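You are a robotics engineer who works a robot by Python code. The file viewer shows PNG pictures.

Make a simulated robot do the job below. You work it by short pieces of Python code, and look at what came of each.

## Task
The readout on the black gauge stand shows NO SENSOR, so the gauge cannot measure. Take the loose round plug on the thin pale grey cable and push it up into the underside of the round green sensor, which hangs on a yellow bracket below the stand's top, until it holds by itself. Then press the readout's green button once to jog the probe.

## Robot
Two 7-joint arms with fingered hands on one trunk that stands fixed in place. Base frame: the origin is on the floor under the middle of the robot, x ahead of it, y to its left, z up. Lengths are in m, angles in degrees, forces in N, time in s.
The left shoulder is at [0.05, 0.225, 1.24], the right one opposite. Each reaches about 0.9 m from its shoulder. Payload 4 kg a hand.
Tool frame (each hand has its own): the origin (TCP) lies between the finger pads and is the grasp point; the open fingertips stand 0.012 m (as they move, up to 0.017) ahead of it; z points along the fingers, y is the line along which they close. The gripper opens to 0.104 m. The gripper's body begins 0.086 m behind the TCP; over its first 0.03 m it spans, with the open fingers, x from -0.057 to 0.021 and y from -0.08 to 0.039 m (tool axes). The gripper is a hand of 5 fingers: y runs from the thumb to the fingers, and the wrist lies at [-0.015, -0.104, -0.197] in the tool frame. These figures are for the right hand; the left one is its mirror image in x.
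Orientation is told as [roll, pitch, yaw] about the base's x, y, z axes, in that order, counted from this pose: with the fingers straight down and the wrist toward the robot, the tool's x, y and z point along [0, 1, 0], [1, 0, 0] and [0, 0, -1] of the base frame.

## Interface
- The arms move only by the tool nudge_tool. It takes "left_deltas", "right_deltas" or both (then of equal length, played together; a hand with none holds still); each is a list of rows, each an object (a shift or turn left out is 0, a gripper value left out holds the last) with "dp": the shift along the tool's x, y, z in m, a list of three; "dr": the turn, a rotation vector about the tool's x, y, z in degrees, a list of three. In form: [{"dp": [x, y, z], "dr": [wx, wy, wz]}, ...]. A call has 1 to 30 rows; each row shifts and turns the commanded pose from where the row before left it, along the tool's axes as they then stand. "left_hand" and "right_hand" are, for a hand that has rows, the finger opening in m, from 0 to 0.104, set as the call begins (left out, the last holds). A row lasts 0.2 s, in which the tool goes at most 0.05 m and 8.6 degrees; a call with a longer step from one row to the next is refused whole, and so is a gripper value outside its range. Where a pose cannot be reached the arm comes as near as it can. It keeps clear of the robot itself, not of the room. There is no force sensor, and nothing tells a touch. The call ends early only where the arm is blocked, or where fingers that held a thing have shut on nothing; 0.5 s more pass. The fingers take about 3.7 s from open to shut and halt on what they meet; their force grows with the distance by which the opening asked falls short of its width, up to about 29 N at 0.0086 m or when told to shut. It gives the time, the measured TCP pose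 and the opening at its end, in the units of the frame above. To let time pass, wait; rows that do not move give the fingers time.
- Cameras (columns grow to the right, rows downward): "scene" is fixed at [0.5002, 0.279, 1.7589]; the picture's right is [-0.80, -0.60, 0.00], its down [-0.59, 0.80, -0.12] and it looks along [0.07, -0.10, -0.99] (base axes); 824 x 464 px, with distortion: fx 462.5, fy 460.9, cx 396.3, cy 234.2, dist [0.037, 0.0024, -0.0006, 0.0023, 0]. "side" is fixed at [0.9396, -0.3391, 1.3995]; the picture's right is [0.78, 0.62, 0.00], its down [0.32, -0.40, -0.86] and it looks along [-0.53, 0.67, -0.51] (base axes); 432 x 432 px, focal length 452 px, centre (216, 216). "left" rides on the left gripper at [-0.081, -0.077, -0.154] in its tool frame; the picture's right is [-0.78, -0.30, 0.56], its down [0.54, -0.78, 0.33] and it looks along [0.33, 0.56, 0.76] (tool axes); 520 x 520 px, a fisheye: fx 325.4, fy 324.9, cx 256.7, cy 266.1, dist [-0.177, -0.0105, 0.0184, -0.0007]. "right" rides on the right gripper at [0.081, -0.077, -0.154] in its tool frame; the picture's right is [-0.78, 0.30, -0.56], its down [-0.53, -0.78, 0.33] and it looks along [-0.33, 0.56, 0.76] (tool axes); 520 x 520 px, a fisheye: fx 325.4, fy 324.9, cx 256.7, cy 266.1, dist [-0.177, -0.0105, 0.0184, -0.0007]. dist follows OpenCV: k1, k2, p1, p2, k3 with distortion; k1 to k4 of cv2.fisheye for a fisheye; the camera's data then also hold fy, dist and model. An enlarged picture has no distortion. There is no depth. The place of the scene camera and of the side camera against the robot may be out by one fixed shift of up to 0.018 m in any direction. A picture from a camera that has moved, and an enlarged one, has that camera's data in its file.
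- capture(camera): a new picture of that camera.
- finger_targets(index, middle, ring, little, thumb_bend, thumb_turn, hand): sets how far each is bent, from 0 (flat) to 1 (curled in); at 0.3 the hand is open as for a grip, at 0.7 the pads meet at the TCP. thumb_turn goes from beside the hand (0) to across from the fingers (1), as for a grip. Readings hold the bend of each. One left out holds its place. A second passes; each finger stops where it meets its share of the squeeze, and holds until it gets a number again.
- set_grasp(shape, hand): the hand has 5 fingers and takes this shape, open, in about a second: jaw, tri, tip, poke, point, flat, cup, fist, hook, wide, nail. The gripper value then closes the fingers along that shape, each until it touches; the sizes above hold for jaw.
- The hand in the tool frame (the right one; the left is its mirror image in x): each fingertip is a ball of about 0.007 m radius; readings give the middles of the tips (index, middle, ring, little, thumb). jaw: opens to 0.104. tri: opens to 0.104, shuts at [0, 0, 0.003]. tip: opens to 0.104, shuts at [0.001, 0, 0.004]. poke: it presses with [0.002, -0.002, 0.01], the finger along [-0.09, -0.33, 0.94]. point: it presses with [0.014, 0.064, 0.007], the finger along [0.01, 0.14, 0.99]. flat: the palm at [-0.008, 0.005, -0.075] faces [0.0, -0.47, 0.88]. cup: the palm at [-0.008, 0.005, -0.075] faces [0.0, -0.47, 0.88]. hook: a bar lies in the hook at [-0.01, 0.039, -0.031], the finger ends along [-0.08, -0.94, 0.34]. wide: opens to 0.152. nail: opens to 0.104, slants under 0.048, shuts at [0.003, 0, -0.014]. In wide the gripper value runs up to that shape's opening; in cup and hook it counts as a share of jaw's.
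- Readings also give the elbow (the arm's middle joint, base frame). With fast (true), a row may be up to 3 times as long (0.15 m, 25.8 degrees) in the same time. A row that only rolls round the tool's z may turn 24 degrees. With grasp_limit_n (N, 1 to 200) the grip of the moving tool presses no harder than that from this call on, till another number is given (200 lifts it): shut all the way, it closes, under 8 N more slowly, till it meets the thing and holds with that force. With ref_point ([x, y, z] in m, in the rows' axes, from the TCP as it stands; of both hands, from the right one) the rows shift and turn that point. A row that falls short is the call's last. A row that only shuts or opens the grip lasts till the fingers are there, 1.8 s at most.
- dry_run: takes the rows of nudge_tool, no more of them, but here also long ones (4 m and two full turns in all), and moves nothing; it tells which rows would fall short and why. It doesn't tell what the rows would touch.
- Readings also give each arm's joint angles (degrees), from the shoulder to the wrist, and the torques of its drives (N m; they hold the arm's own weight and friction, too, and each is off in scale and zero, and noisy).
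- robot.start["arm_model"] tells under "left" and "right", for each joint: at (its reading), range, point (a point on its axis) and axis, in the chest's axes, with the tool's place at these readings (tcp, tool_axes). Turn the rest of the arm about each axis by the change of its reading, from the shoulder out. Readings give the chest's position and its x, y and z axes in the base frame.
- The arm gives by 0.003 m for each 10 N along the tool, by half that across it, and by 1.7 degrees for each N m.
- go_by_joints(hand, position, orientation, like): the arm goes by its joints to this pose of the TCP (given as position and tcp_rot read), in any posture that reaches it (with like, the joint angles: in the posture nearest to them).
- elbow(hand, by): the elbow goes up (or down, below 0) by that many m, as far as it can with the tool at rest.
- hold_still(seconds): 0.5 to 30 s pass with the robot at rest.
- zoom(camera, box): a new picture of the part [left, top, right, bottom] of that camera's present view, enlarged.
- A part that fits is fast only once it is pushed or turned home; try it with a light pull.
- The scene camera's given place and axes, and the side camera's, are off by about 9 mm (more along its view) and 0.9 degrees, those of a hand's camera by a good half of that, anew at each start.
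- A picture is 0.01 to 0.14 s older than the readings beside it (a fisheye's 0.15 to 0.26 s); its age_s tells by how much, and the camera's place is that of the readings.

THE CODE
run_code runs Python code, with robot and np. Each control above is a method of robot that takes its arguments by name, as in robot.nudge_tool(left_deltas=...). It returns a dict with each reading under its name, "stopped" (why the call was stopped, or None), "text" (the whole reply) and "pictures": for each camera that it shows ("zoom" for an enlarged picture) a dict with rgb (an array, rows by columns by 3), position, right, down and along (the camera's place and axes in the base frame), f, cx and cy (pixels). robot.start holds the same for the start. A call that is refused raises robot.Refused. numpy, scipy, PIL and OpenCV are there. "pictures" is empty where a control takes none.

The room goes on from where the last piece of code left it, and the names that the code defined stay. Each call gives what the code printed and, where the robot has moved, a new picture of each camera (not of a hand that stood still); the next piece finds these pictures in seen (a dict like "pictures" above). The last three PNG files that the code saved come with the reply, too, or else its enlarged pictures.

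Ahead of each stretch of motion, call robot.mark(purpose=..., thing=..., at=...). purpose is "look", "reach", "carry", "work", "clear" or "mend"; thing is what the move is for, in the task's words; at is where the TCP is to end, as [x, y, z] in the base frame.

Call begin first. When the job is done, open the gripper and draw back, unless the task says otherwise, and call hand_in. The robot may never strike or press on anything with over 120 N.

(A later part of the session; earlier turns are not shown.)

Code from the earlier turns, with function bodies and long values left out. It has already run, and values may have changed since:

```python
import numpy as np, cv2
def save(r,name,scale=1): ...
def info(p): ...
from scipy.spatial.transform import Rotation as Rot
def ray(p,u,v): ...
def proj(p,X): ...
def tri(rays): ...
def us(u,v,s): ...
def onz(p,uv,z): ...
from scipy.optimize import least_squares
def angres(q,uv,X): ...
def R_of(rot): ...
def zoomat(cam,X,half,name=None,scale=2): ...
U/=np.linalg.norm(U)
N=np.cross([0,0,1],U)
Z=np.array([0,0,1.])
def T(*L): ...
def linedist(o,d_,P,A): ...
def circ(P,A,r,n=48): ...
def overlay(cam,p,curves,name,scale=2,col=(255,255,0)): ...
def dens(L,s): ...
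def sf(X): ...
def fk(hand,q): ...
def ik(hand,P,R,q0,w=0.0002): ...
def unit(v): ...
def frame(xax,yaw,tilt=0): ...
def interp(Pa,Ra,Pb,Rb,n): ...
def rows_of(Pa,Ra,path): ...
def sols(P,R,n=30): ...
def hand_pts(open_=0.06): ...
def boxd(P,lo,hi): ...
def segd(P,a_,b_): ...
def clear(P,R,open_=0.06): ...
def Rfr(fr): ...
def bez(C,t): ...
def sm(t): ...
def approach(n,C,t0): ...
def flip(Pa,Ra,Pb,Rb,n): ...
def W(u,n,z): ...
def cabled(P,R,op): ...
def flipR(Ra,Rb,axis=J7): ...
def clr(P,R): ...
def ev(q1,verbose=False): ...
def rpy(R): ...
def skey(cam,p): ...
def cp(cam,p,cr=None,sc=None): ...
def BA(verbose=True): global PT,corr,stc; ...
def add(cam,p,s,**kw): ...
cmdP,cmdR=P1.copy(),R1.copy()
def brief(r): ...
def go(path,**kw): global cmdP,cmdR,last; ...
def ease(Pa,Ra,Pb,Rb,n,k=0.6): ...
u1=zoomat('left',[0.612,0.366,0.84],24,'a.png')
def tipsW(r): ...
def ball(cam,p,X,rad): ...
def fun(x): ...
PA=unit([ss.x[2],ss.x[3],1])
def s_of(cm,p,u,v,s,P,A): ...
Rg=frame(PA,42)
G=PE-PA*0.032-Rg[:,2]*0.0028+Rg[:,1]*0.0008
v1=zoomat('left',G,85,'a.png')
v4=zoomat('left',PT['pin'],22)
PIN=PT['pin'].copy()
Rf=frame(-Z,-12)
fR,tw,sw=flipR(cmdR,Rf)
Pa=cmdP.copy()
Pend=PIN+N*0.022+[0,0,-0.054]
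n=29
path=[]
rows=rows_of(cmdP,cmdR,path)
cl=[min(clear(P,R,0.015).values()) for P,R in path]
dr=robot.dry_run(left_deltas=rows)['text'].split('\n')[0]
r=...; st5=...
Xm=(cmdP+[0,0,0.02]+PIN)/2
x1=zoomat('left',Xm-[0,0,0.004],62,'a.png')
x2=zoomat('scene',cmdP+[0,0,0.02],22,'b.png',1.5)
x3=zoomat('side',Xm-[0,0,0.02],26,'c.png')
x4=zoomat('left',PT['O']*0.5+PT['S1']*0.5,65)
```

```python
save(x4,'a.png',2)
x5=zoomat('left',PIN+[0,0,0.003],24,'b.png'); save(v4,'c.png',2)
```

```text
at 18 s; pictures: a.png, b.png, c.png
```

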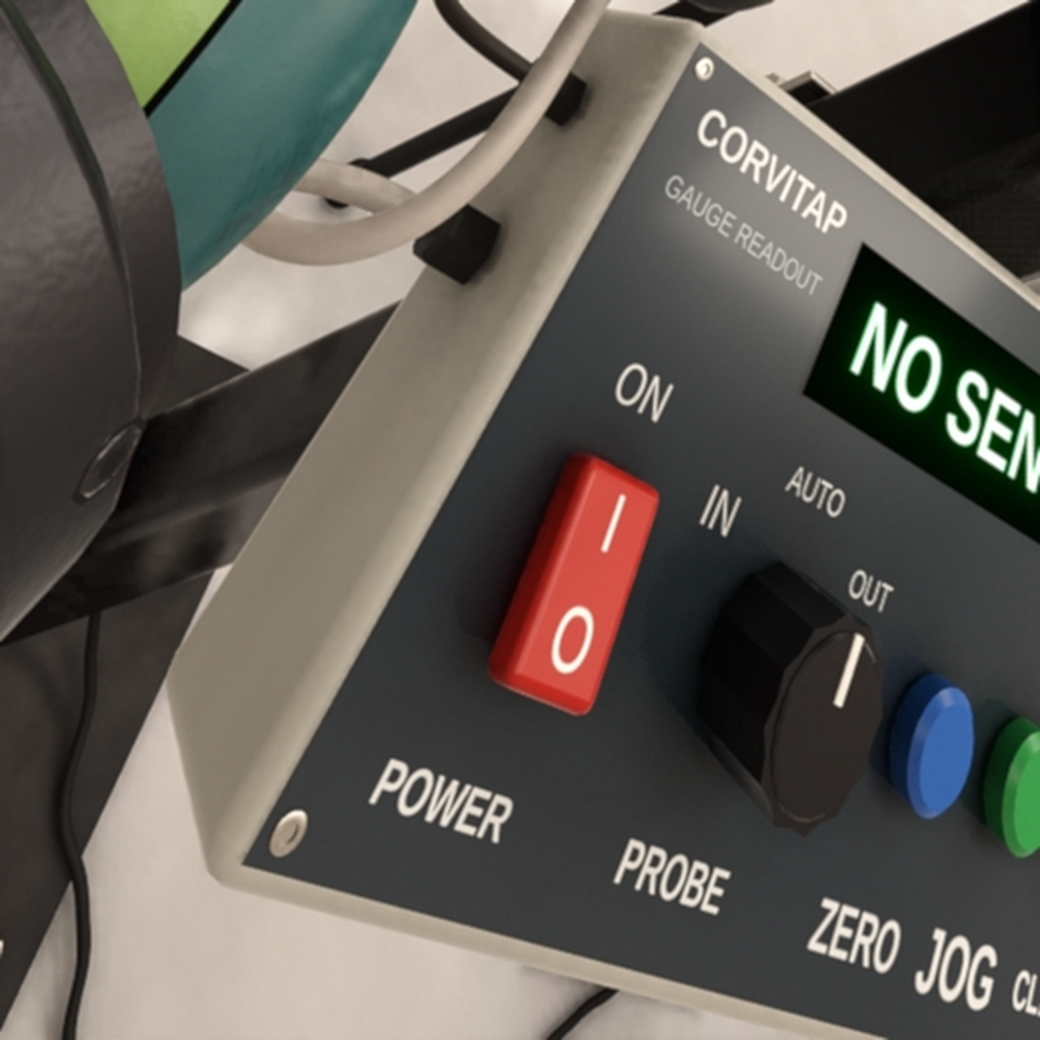

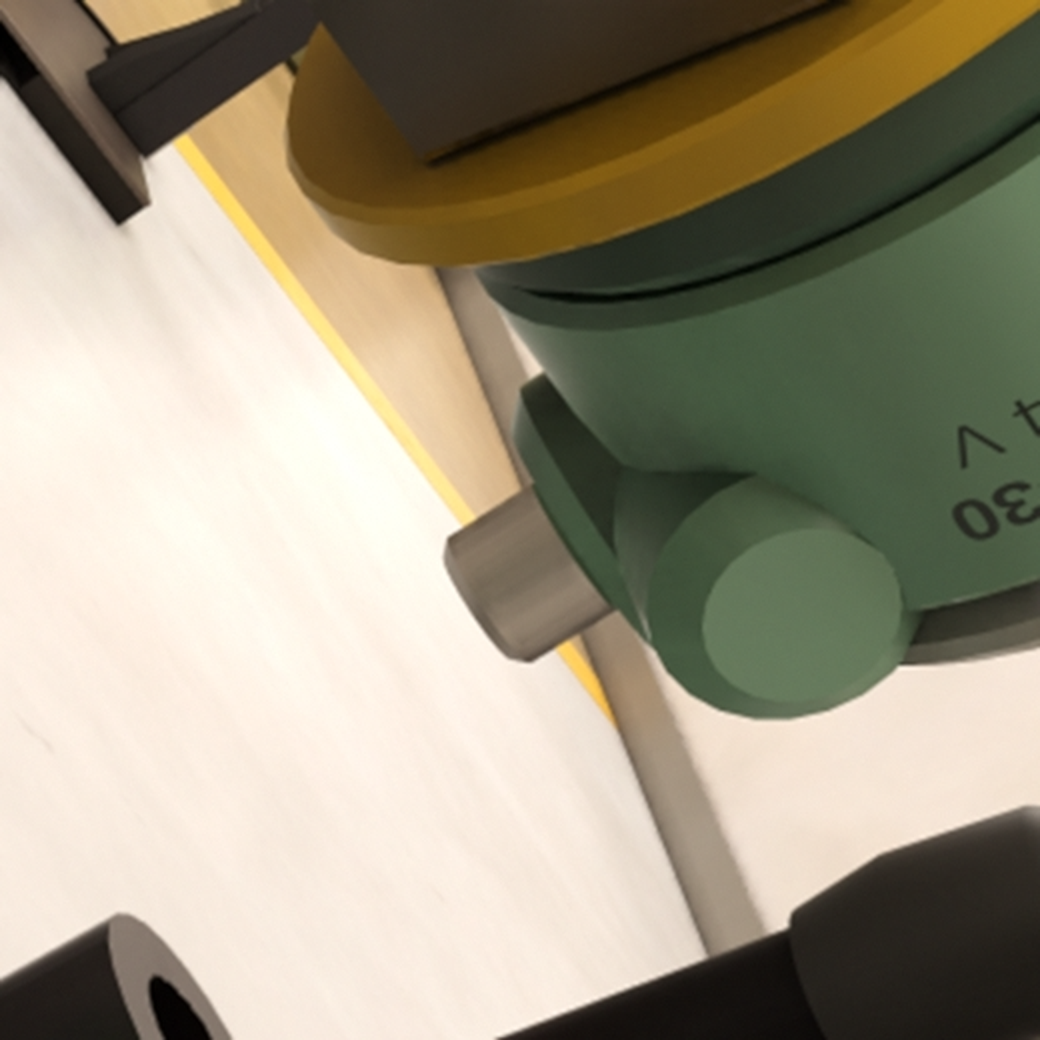

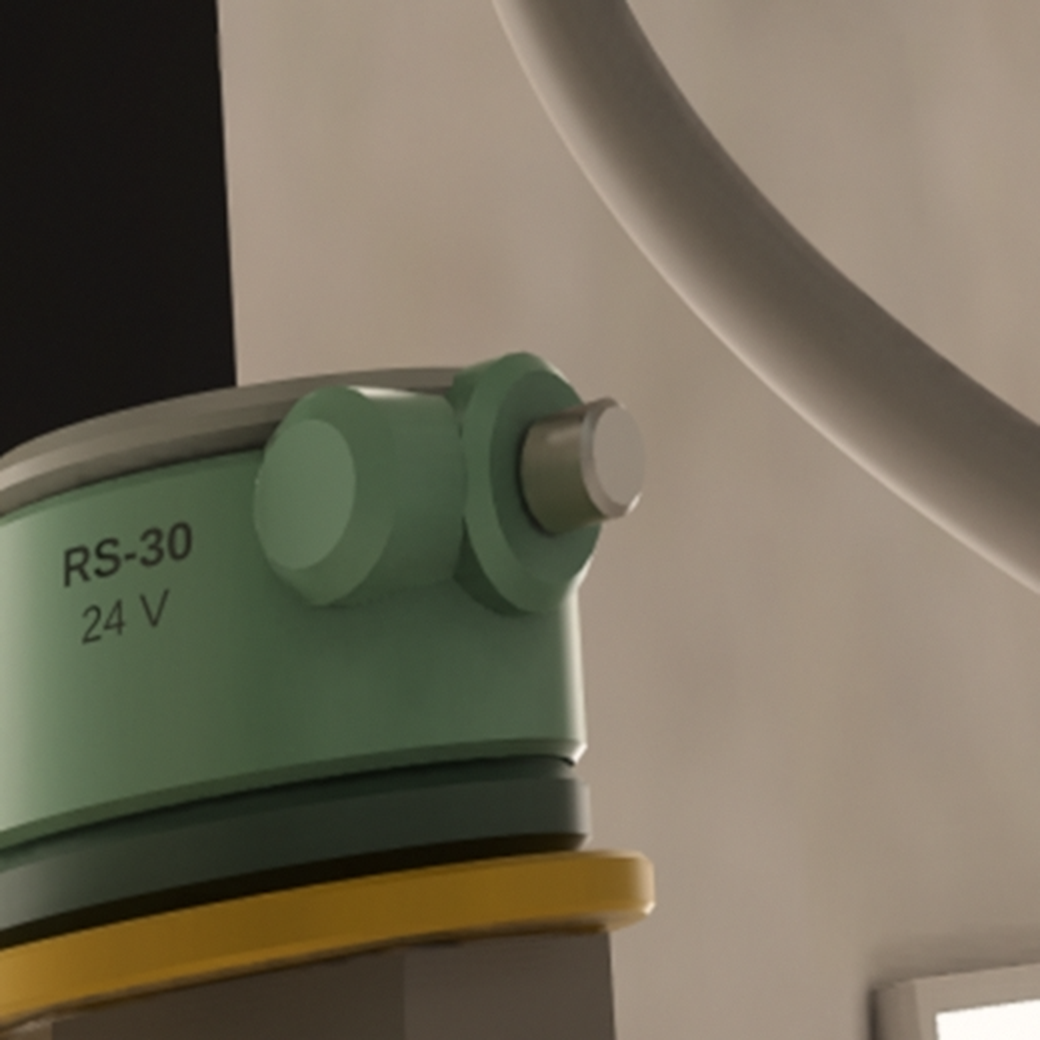

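```python
add('left',x4,2,S1=(705,68),S2=(289,833),O=(572,640),blue=(940,748))
add('left',x5,2,pin=(484,609),boss=(802,615)); add('left',v4,2,pin=(618,456),boss=(305,495)); add('left',u1,2,boss=(449,401))
add('left',v1,2,S1=(825,753))
add('left',x1,2,h5=(531,614)); add('scene',x2,1.5,h5=(603,346)); add('side',x3,2,h5=(349,334))
BA()
PIN=PT['pin'].copy(); H=PT['h5']
silp=[('left',x1,395,571,2,'n'),('left',x1,474,526,2,'n'),('left',x1,497,749,2,'n'),('left',x1,578,710,2,'n'),
('left',x1,250,596,2,'c'),('left',x1,345,547,2,'c'),('left',x1,392,858,2,'c'),('left',x1,490,803,2,'c'),
('left',x1,5,756,2,'b'),('left',x1,138,674,2,'b'),
('side',x3,291,335,2,'n'),('side',x3,288,375,2,'n'),('side',x3,406,340,2,'n'),('side',x3,402,383,2,'n'),
('side',x3,258,395,2,'c'),('side',x3,253,435,2,'c'),('side',x3,427,402,2,'c'),('side',x3,424,447,2,'c'),
('side',x3,406,545,2,'b'),('side',x3,398,600,2,'b'),('side',x3,389,635,2,'o'),('side',x3,385,675,2,'o'),('side',x3,248,668,2,'o')]
RAD={'n':0.0072,'c':0.0106,'b':0.0096,'o':0.0087}
def fitaxis(silp,H,free=True):
    ks=list(RAD)
    def fun(x):
        P=H+np.array([x[0],x[1],0]); A=unit([x[2],x[3],1])
        return np.r_[[abs(linedist(*ray(cp(cm,p),*us(u,v,s)),P,A))-RAD[k]-x[4+ks.index(k)] for cm,p,u,v,s,k in silp],x[:2],x[4:]*0.5]
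    ss=least_squares(fun,np.zeros(8),x_scale=0.01); print(ss.x,(ss.fun*1000).round(2))
    return H+np.array([ss.x[0],ss.x[1],0]),unit([ss.x[2],ss.x[3],1])
H5,A5=fitaxis(silp,H); print(H5,A5,np.degrees(np.arccos(A5[2])))
Pm=np.array(st5['left_position']); Rm=R_of(st5['left_tcp_rot'])
print('in tool',Rm.T@(H5-Pm),Rm.T@A5)
pprof=[(0,0.004),(0,0.0072),(0.007,0.0072),(0.0095,0.0106),(0.0175,0.0106),(0.0265,0.011),(0.0435,0.0096),(0.065,0.004)]
def model(H,A): return [circ(H-A*s_,A,r_) for s_,r_ in pprof]+[circ(PIN,Z,0.003),circ(PIN+Z*0.0006,Z,0.0036),circ(PIN+Z*0.007,Z,0.0036)]
overlay('left',x1,model(H5,A5),'a.png'); overlay('side',x3,model(H5,A5),'b.png'); overlay('left',v4,model(H5,A5),'c.png')
```

```text
scene [-0.3996  0.2929  0.4762] [0.016  0.0084 0.0239]
side [-0.3355 -0.0542 -0.0535] [-0.004   0.0043  0.004 ]
left [ 0.1372 -0.1273 -0.7727] [-0.0015  0.0047  0.0019]
right [-0.576   0.2717 -0.3928] [ 0.0034 -0.0022  0.    ]
[0.2962 0.2021 0.9848] [ 0.133   0.0813 -0.1265] [ 0.0004  0.0002 -0.    ]
[0.3693 0.1666 0.6557] [ 0.0011  0.0928 -0.0797] [0.     0.0007 0.001 ]
[0.4238 0.2123 0.6438] [-0.0873 -0.3383  0.2178] [-0.0006 -0.0005 -0.002 ]
[0.4239 0.3321 1.3753] [-0.1289 -0.0333 -0.0262] [ 0.     -0.     -0.0002]
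[0.4347 0.3032 0.8533] [ 0.0964  0.0819 -0.0116] [ 0.     -0.0002  0.0008]
[0.5456 0.053  1.3368] [-0.0454  0.0237 -0.0331] [ 0.0001 -0.0001  0.    ]
[0.2452 0.0489 0.0112 0.1435 0.1409 0.003 ] 61.660909790377346
S1 [0.6097 0.3163 0.7096]
S2 [0.5429 0.2451 0.6532]
O [0.5735 0.2454 0.6786]
C1 [0.5781 0.3598 0.9418]
bolt [0.5775 0.2625 0.0267]
C2 [0.7156 0.2152 0.9406]
S3 [0.7653 0.1711 0.7084]
S4 [0.6988 0.0998 0.6519]
D1 [0.7467 0.1788 0.704 ]
D2 [0.7294 0.1599 0.6891]
zero [0.8121 0.127  0.6572]
green [0.6771 0.158  0.6767]
blue [0.6529 0.1807 0.6769]
white [0.7014 0.1355 0.6768]
pin [0.6194 0.3631 0.8246]
dot [0.6194 0.3526 0.8478]
face [0.5889 0.3895 0.8547]
boss [0.6083 0.3512 0.8377]
h5 [0.6027 0.3467 0.8057]
[ 0.0002  0.0001  0.0041 -0.0452 -0.     -0.0001 -0.      0.    ] [-0.01  0.03  0.02  0.22  0.15 -0.17  0.01 -0.28 -0.22  0.21 -0.08 -0.15 -0.03  0.01 -0.02  0.17 -0.05  0.16  0.15 -0.15 -0.    0.01  0.    0.16  0.11 -0.02
 -0.04 -0.02  0.02]
[0.6028 0.3468 0.8057] [ 0.0041 -0.0451  0.999 ] 2.5962423664137924
in tool [-0.0336  0.0004 -0.0004] [-0.9991 -0.0415  0.01  ]
at 18 s; pictures: a.png, b.png, c.png
```

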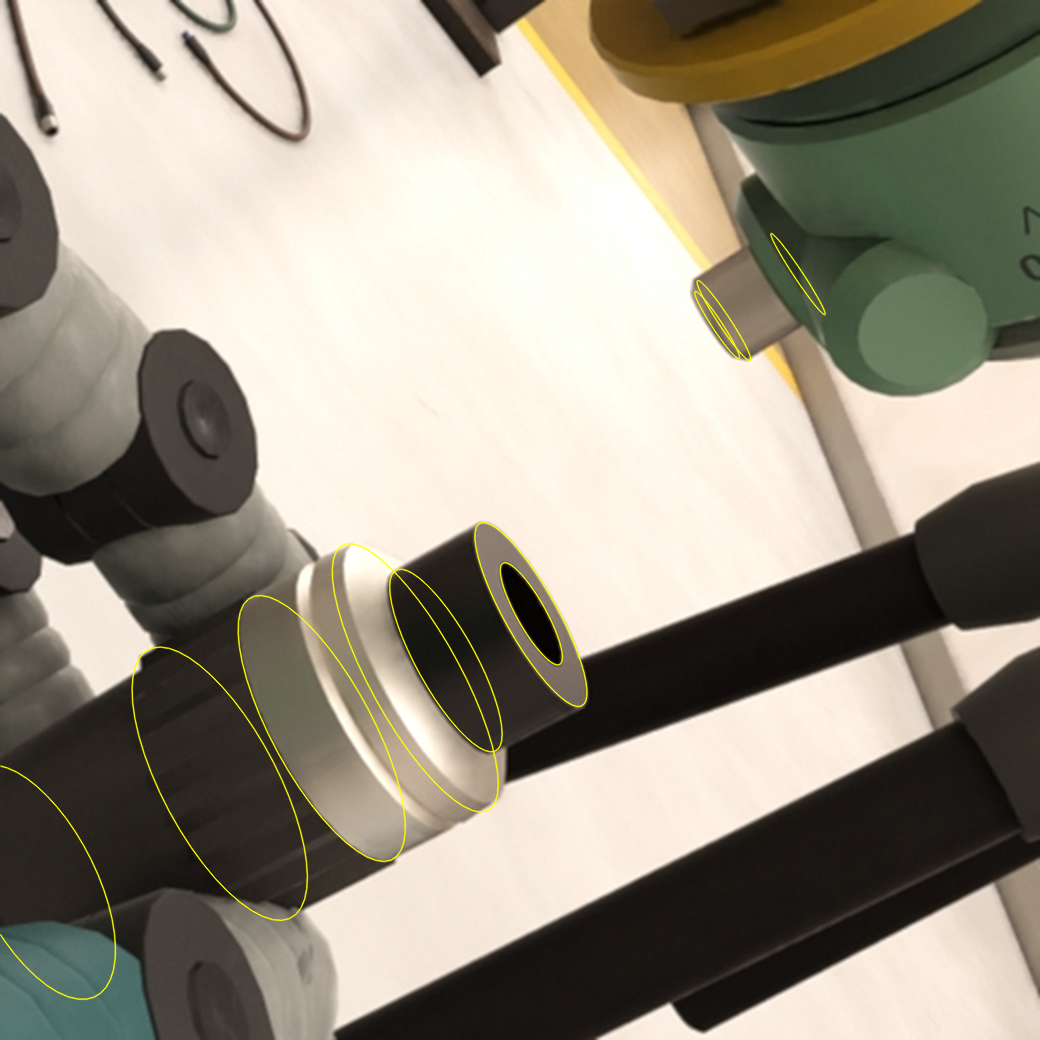

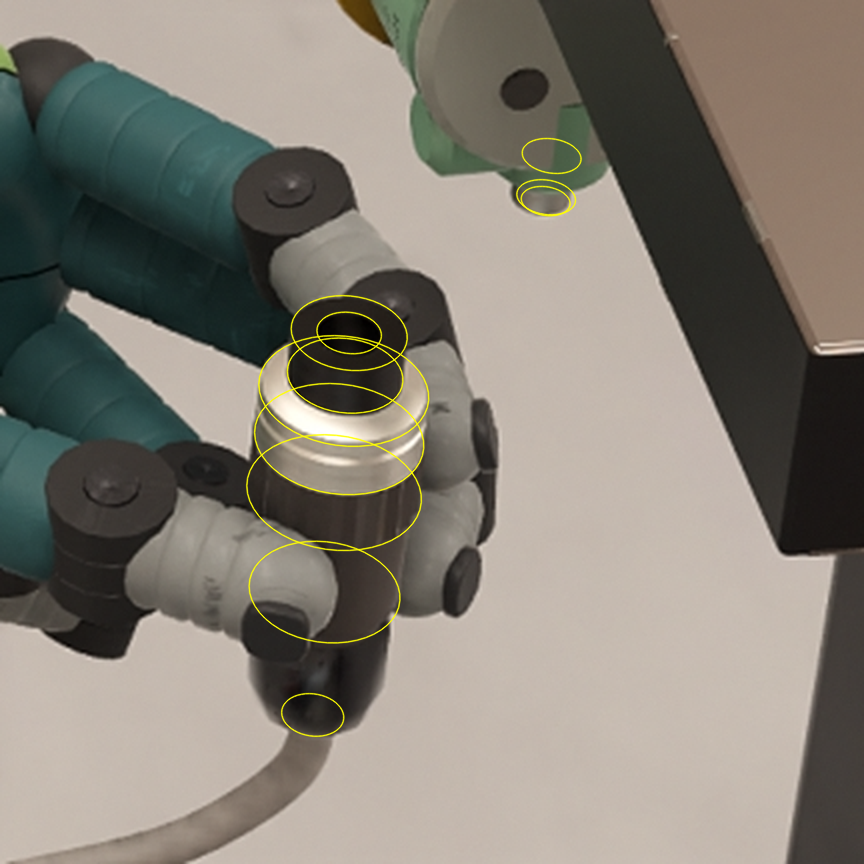

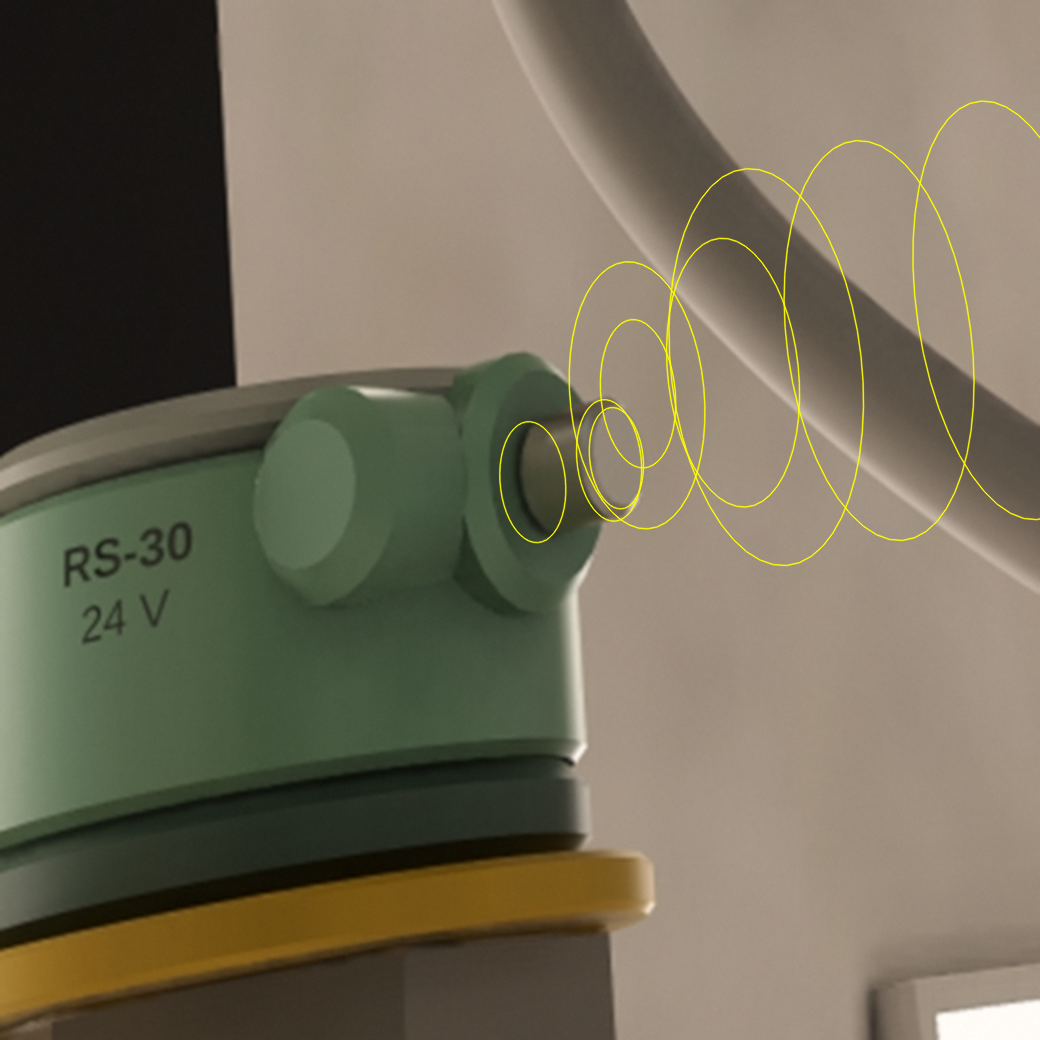

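```python
PINl,e1=T(('left',x5,484,609,2),('side',x3,541,200,2)); Hl,e2=T(('left',x1,531,614,2),('side',x3,348.5,334,2))
print(PINl,e1,Hl,e2)
dR=Rot.from_rotvec(np.cross(A5,Z)).as_matrix()
hv=H5-Pm
Pn=cmdP+(PINl-Z*0.003-Hl)+hv-dR@hv; Rn=dR@cmdR
print(Pn)
Pa=cmdP.copy(); Ra=cmdR.copy(); wv_=Rot.from_matrix(Ra.T@Rn).as_rotvec()
path=[(bez([Pa,Pn-Z*0.011,Pn],t),Ra@Rot.from_rotvec(wv_*min(1,t*1.25)).as_matrix()) for t in (0.15,0.38,0.62,0.82,0.95,1,1)]
r=go(path); st6=r
y1=zoomat('left',PIN-Z*0.012,45,'a.png'); y2=zoomat('side',PIN-Z*0.028,22,'b.png'); y3=zoomat('side',PIN-Z*0.004,9,'c.png')
```

```text
[0.6189 0.3629 0.8246] [0. 0.] [0.6029 0.3467 0.8056] [0.0001 0.0001]
[0.6189 0.3622 0.7869]
t 19.6 stopped None pos [0.6181, 0.3608, 0.7866] rot [-90.8, 2.3, 77.8] open 0.0105
 err mm [-0.8338 -1.3505 -0.2957] deg [ 0.1687 -0.0706 -0.182 ]
 q [13.1, 30.3, -40.6, 66.5, 102.2, 51.5, 38.7] tau [11.59, 7.34, 3.7, 5.0, -0.5, 0.69, -0.19]
 bend [0.67, 0.66, 1.0, 1.0, 0.65, 1.0] tips [[-0.0072, 0.0121, 0.0034], [0.0081, 0.0131, 0.0042], [-0.0024, -0.0127, 0.0033]]
at 20 s; pictures: scene, left, side, a.png, b.png, c.png
```

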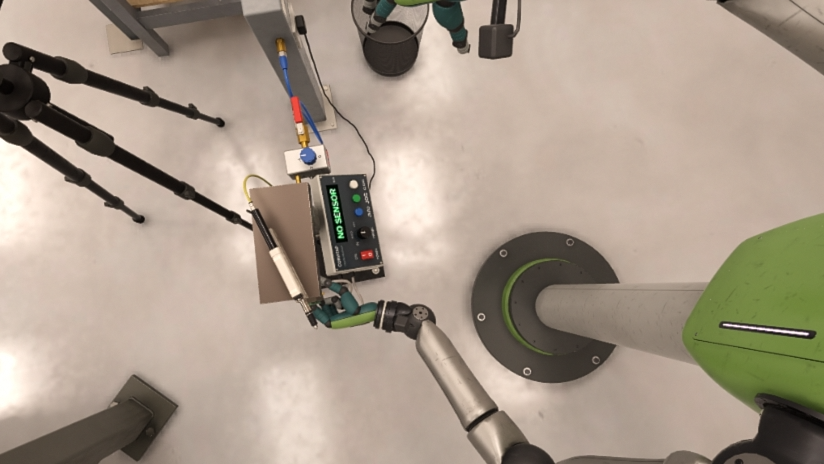

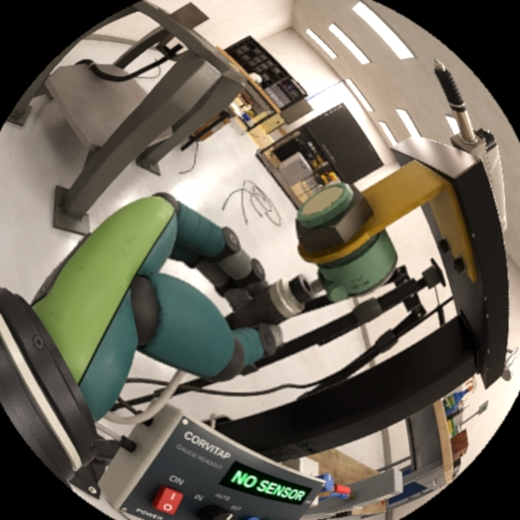

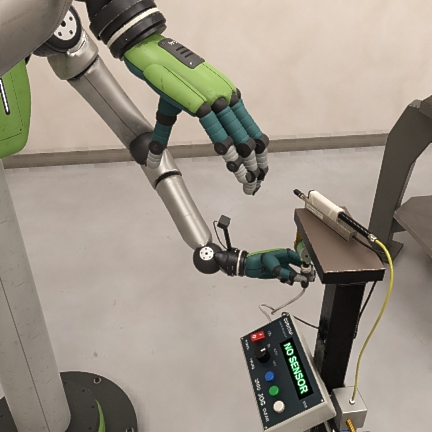

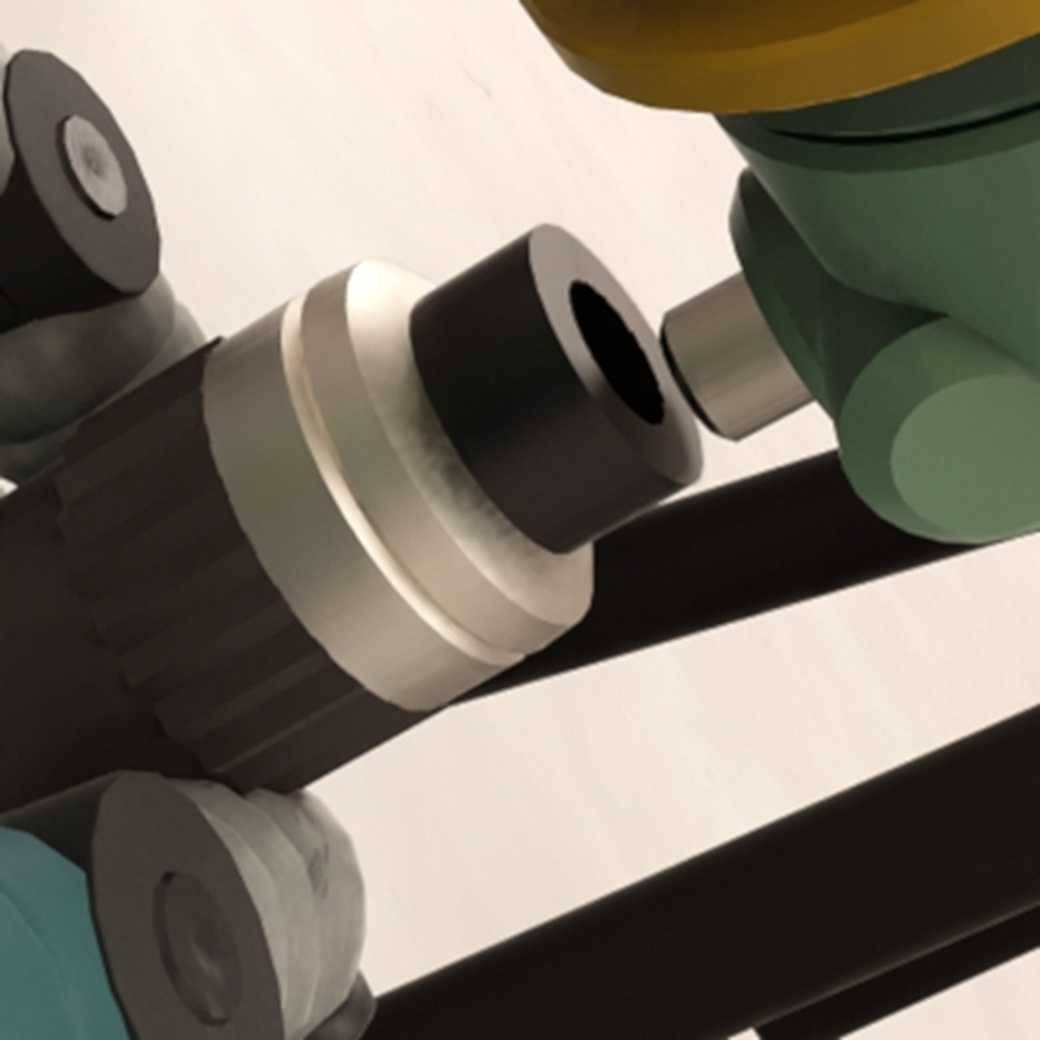

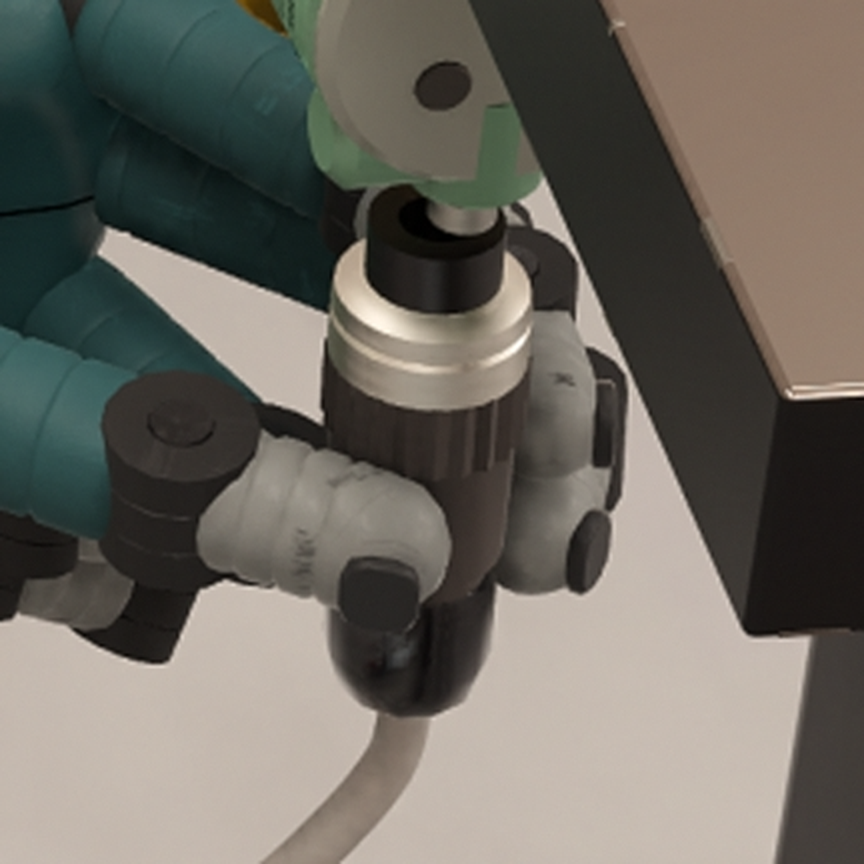

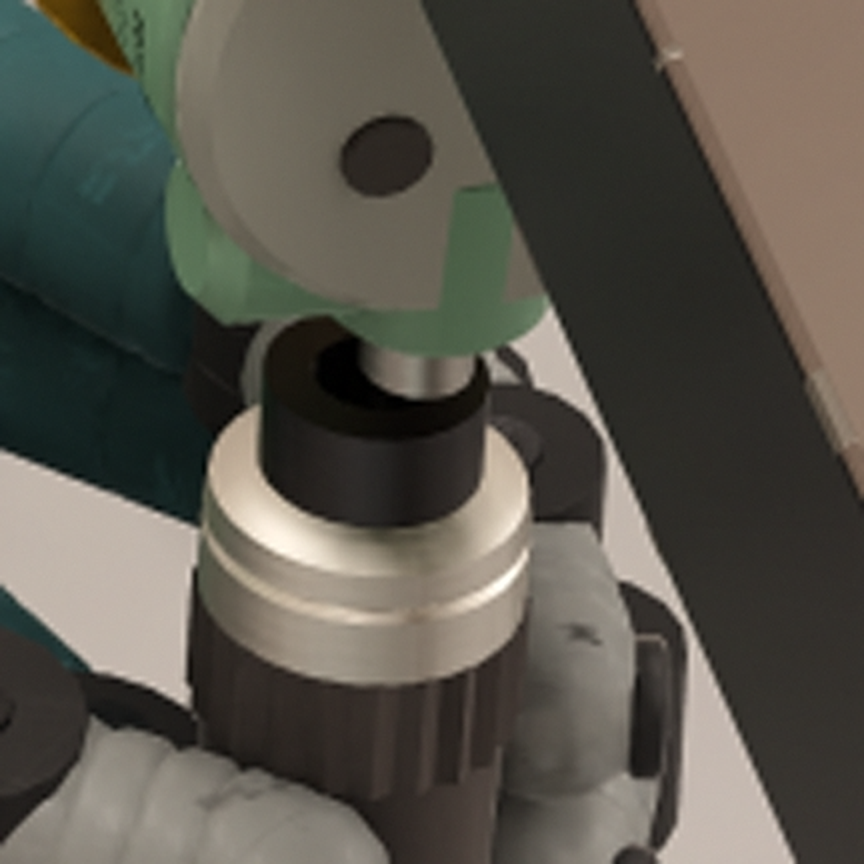

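```python
PINl,e1=T(('left',y1,694,385,2),('side',y3,418,367,2)); Hl,e2=T(('left',y1,617,352,2),('side',y3,377,372,2))
print(PINl,e1,Hl,e2,(PINl-Hl)*1000)
silp=[('left',y1,422,298,2,'n'),('left',y1,532,230,2,'n'),('left',y1,575,549,2,'n'),('left',y1,692,482,2,'n'),
('left',y1,222,340,2,'c'),('left',y1,355,264,2,'c'),('left',y1,432,709,2,'c'),('left',y1,578,624,2,'c'),
('left',y1,5,499,2,'b'),('left',y1,52,473,2,'b'),
('side',y3,264,372,2,'n'),('side',y3,259,455,2,'n'),('side',y3,491,380,2,'n'),('side',y3,485,465,2,'n'),
('side',y2,333,280,2,'c'),('side',y2,327,335,2,'c'),('side',y2,533,295,2,'c'),('side',y2,530,350,2,'c'),
('side',y2,512,470,2,'b'),('side',y2,505,540,2,'b'),('side',y2,495,590,2,'o'),('side',y2,492,635,2,'o'),('side',y2,331,605,2,'o'),('side',y2,327,635,2,'o')]
H6,A6=fitaxis(silp,Hl); print(H6,A6,np.degrees(np.arccos(A6[2])))
Pm=np.array(st6['left_position']); Rm=R_of(st6['left_tcp_rot'])
print('in tool',Rm.T@(H6-Pm),Rm.T@A6,Rm.T@(H6-A6*0.034-Pm))
TW=tipsW(st6)[[0,1,4]]
y4=zoomat('left',Pm+Z*0.01,70)
overlay('left',y4,model(H6,A6)+[ball('left',y4,X,0.0075) for X in TW],'a.png'); overlay('side',y2,model(H6,A6)+[ball('side',y2,X,0.0075) for X in TW],'b.png')
save(y4,'c.png',2)
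```

```text
[0.6188 0.3633 0.8246] [0.0001 0.0001] [0.6153 0.3652 0.8222] [0.0008 0.0008] [ 3.4503 -1.9478  2.4198]
[-0.0004  0.0002 -0.0583  0.0097  0.     -0.0001 -0.0001  0.    ] [ 0.04  0.11 -0.07 -0.15  0.12 -0.12  0.07 -0.16  0.03 -0.09  0.04  0.01  0.01  0.02 -0.    0.27 -0.15 -0.03  0.1  -0.08  0.01  0.05 -0.14  0.08 -0.38  0.25
  0.01 -0.03 -0.06  0.01]
[0.615  0.3655 0.8222] [-0.0582  0.0097  0.9983] 3.3813146441223347
in tool [-0.0358  0.0025 -0.0036] [-0.9981 -0.0429 -0.045 ] [-0.0018  0.0039 -0.002 ]
at 20 s; pictures: a.png, b.png, c.png
```

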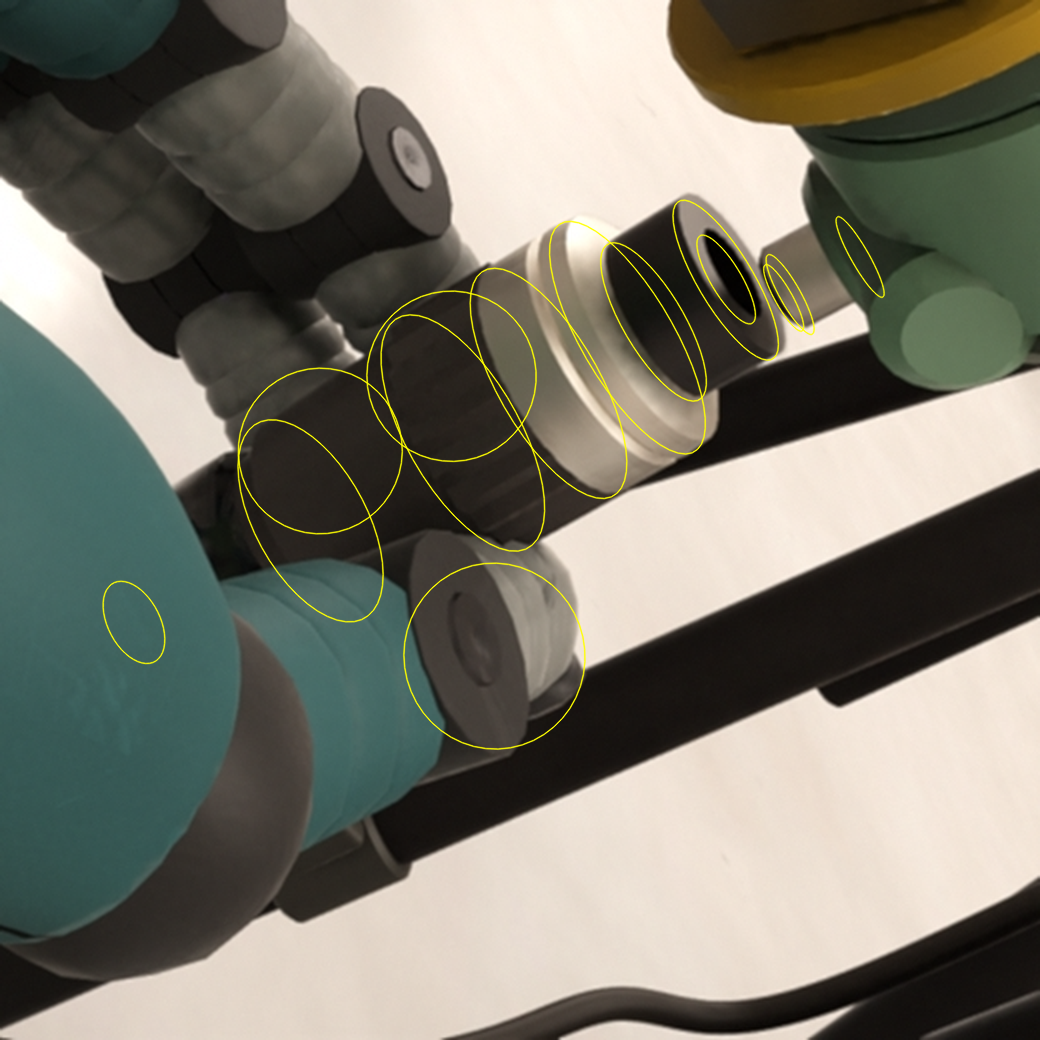

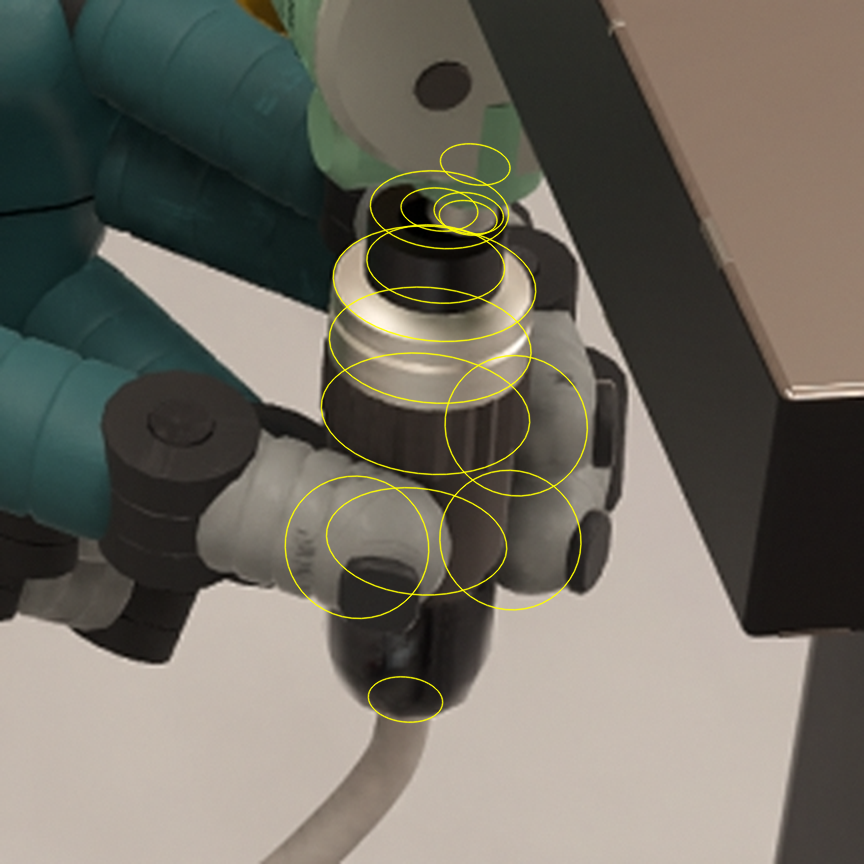

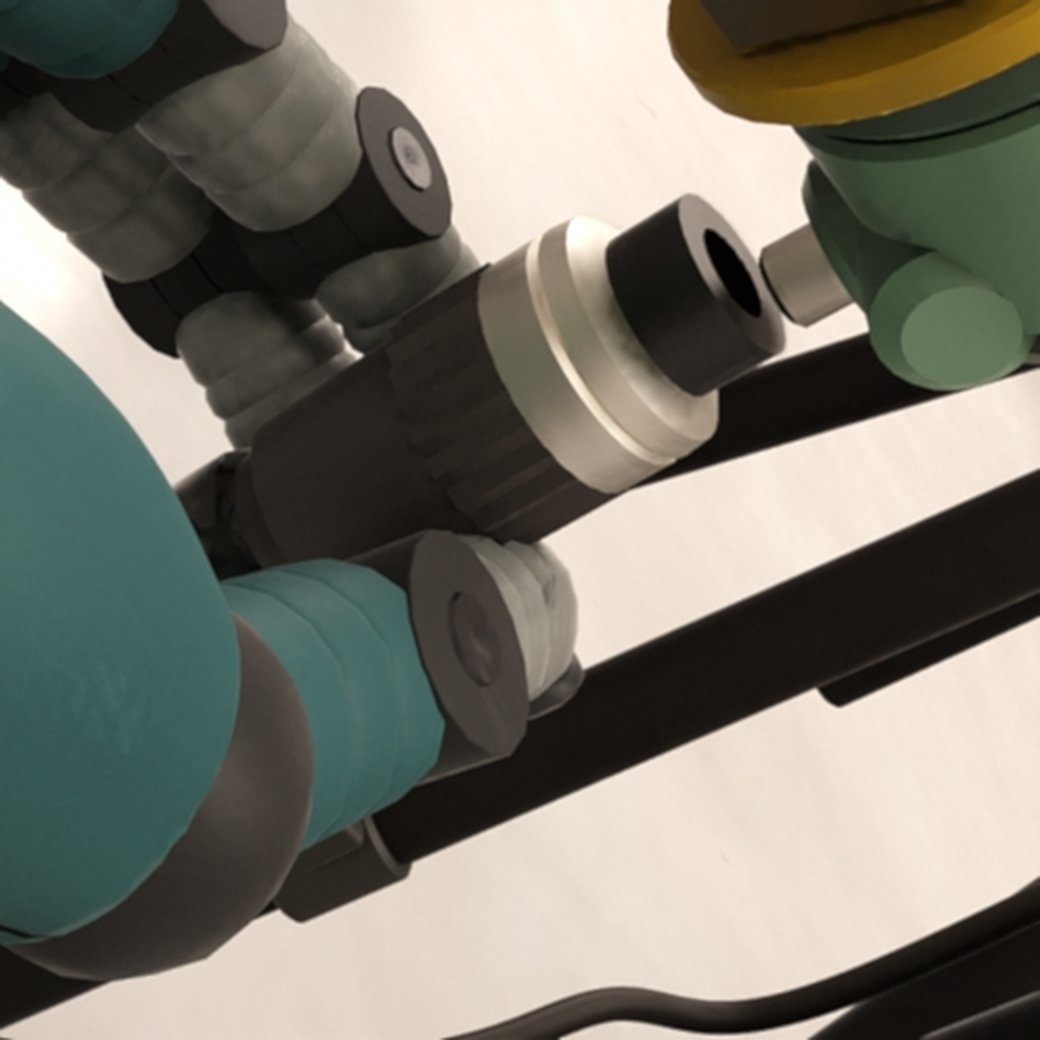

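```python
rr=robot.capture(camera='left'); print(rr['text'])
y5=zoomat('left',PIN-Z*0.012,45,'a.png'); y6=zoomat('side',PIN-Z*0.028,22,'b.png'); y7=zoomat('scene',Pm,22,'c.png',1.5)
info(y1);info(y5);info(y2);info(y6)
print(np.abs(y5['rgb'].astype(float)-y1['rgb']).mean(),np.abs(y6['rgb'].astype(float)-y2['rgb']).mean())
```

```text
taken
{'position': array([0.4508, 0.3235, 0.87  ]), 'right': array([ 0.4775, -0.3729,  0.7955]), 'down': array([ 0.1642, -0.8517, -0.4978]), 'along': array([ 0.8631,  0.3683, -0.3455]), 'f': 1760.7, 'cx': 31.3, 'cy': 67.7, 'age_s': 0.249} (520, 520, 3)
{'position': array([0.4508, 0.3235, 0.87  ]), 'right': array([ 0.4775, -0.3729,  0.7955]), 'down': array([ 0.1642, -0.8517, -0.4978]), 'along': array([ 0.8631,  0.3683, -0.3455]), 'f': 1760.7, 'cx': 31.3, 'cy': 67.7, 'age_s': 0.249} (520, 520, 3)
{'position': array([ 0.9396, -0.3391,  1.3995]), 'right': array([0.7837, 0.6212, 0.    ]), 'down': array([ 0.3199, -0.4035, -0.8572]), 'along': array([-0.5325,  0.6718, -0.5149]), 'f': 4432.4, 'cx': -667.6, 'cy': -353.5, 'age_s': 0.094} (432, 432, 3)
{'position': array([ 0.9396, -0.3391,  1.3995]), 'right': array([0.7837, 0.6212, 0.    ]), 'down': array([ 0.3199, -0.4035, -0.8572]), 'along': array([-0.5325,  0.6718, -0.5149]), 'f': 4432.4, 'cx': -667.6, 'cy': -353.5, 'age_s': 0.094} (432, 432, 3)
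9.782954881656805 0.8067701188843164
at 20 s; pictures: a.png, b.png, c.png
```

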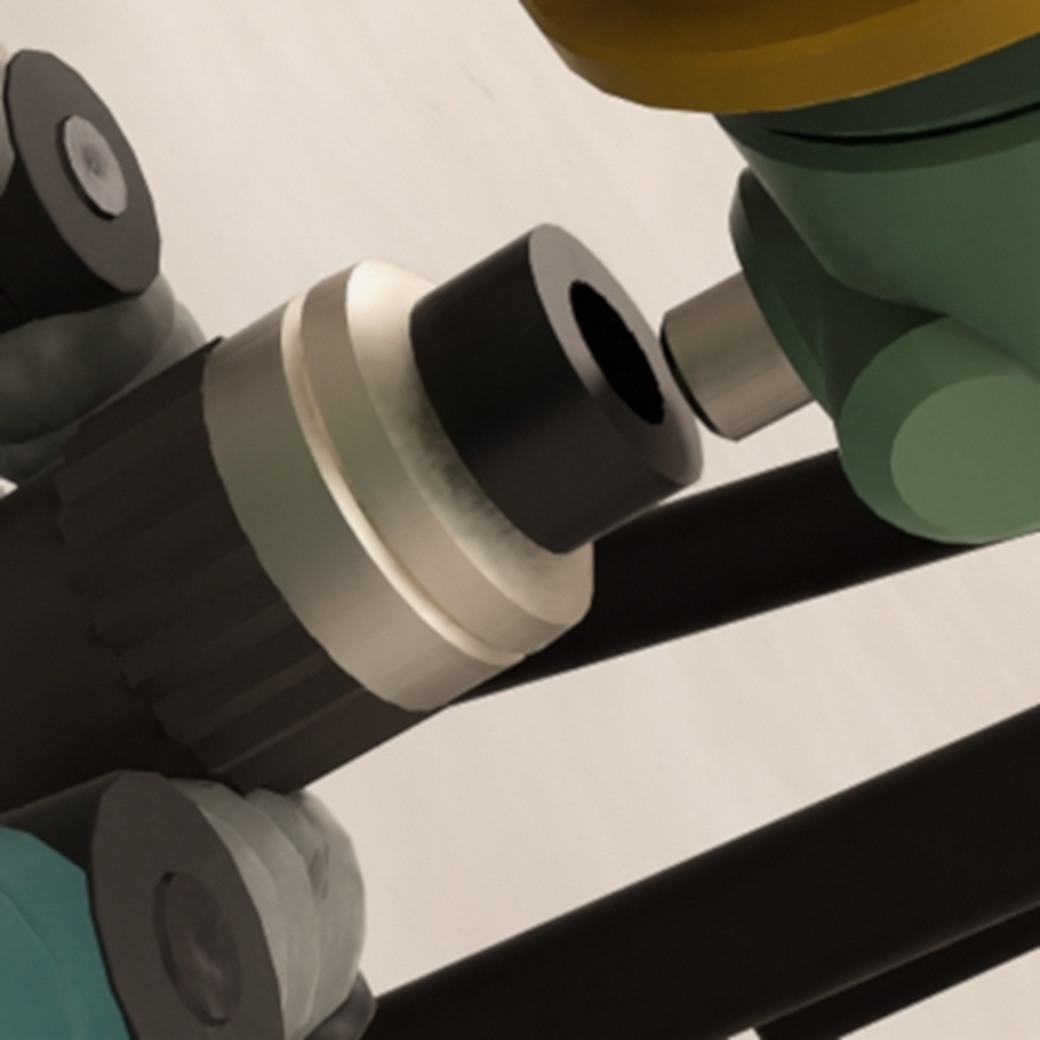

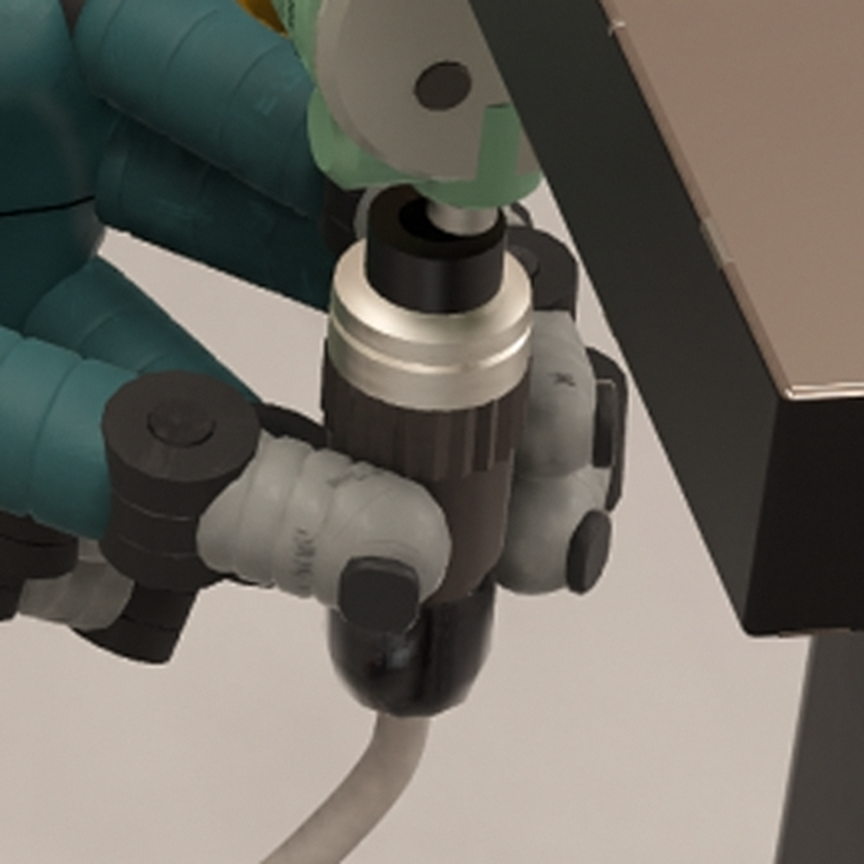

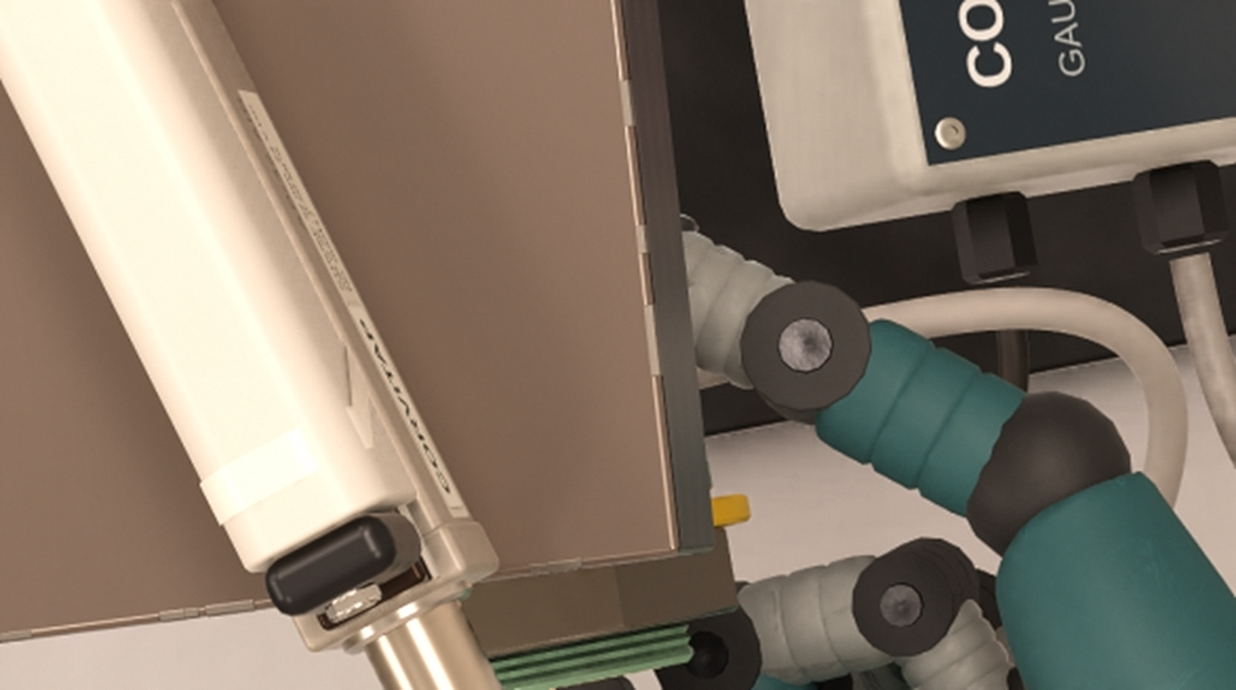

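```python
r=robot.hold_still(seconds=0.5); brief(r); st7=r
y5=zoomat('left',PIN-Z*0.012,45,'a.png'); y6=zoomat('side',PIN-Z*0.028,22,'b.png'); y7=zoomat('side',PIN-Z*0.004,9,'c.png')
```

```text
t 20.1 stopped None pos [0.6181, 0.3607, 0.7867] rot [-90.9, 2.3, 77.8] open 0.009
 err mm [-0.8338 -1.4505 -0.1957] deg [ 0.1477 -0.1683 -0.1778]
 q [13.2, 30.3, -40.6, 66.4, 102.2, 51.5, 38.7] tau [11.48, 6.78, 3.82, 4.9, -0.58, 0.71, -0.11]
 bend [0.72, 0.71, 1.0, 1.0, 0.68, 1.0] tips [[-0.0078, 0.0044, 0.0004], [0.0066, 0.0066, 0.0007], [0.0013, -0.0008, -0.0018]]
at 20 s; pictures: scene, left, side, a.png, b.png, c.png
```

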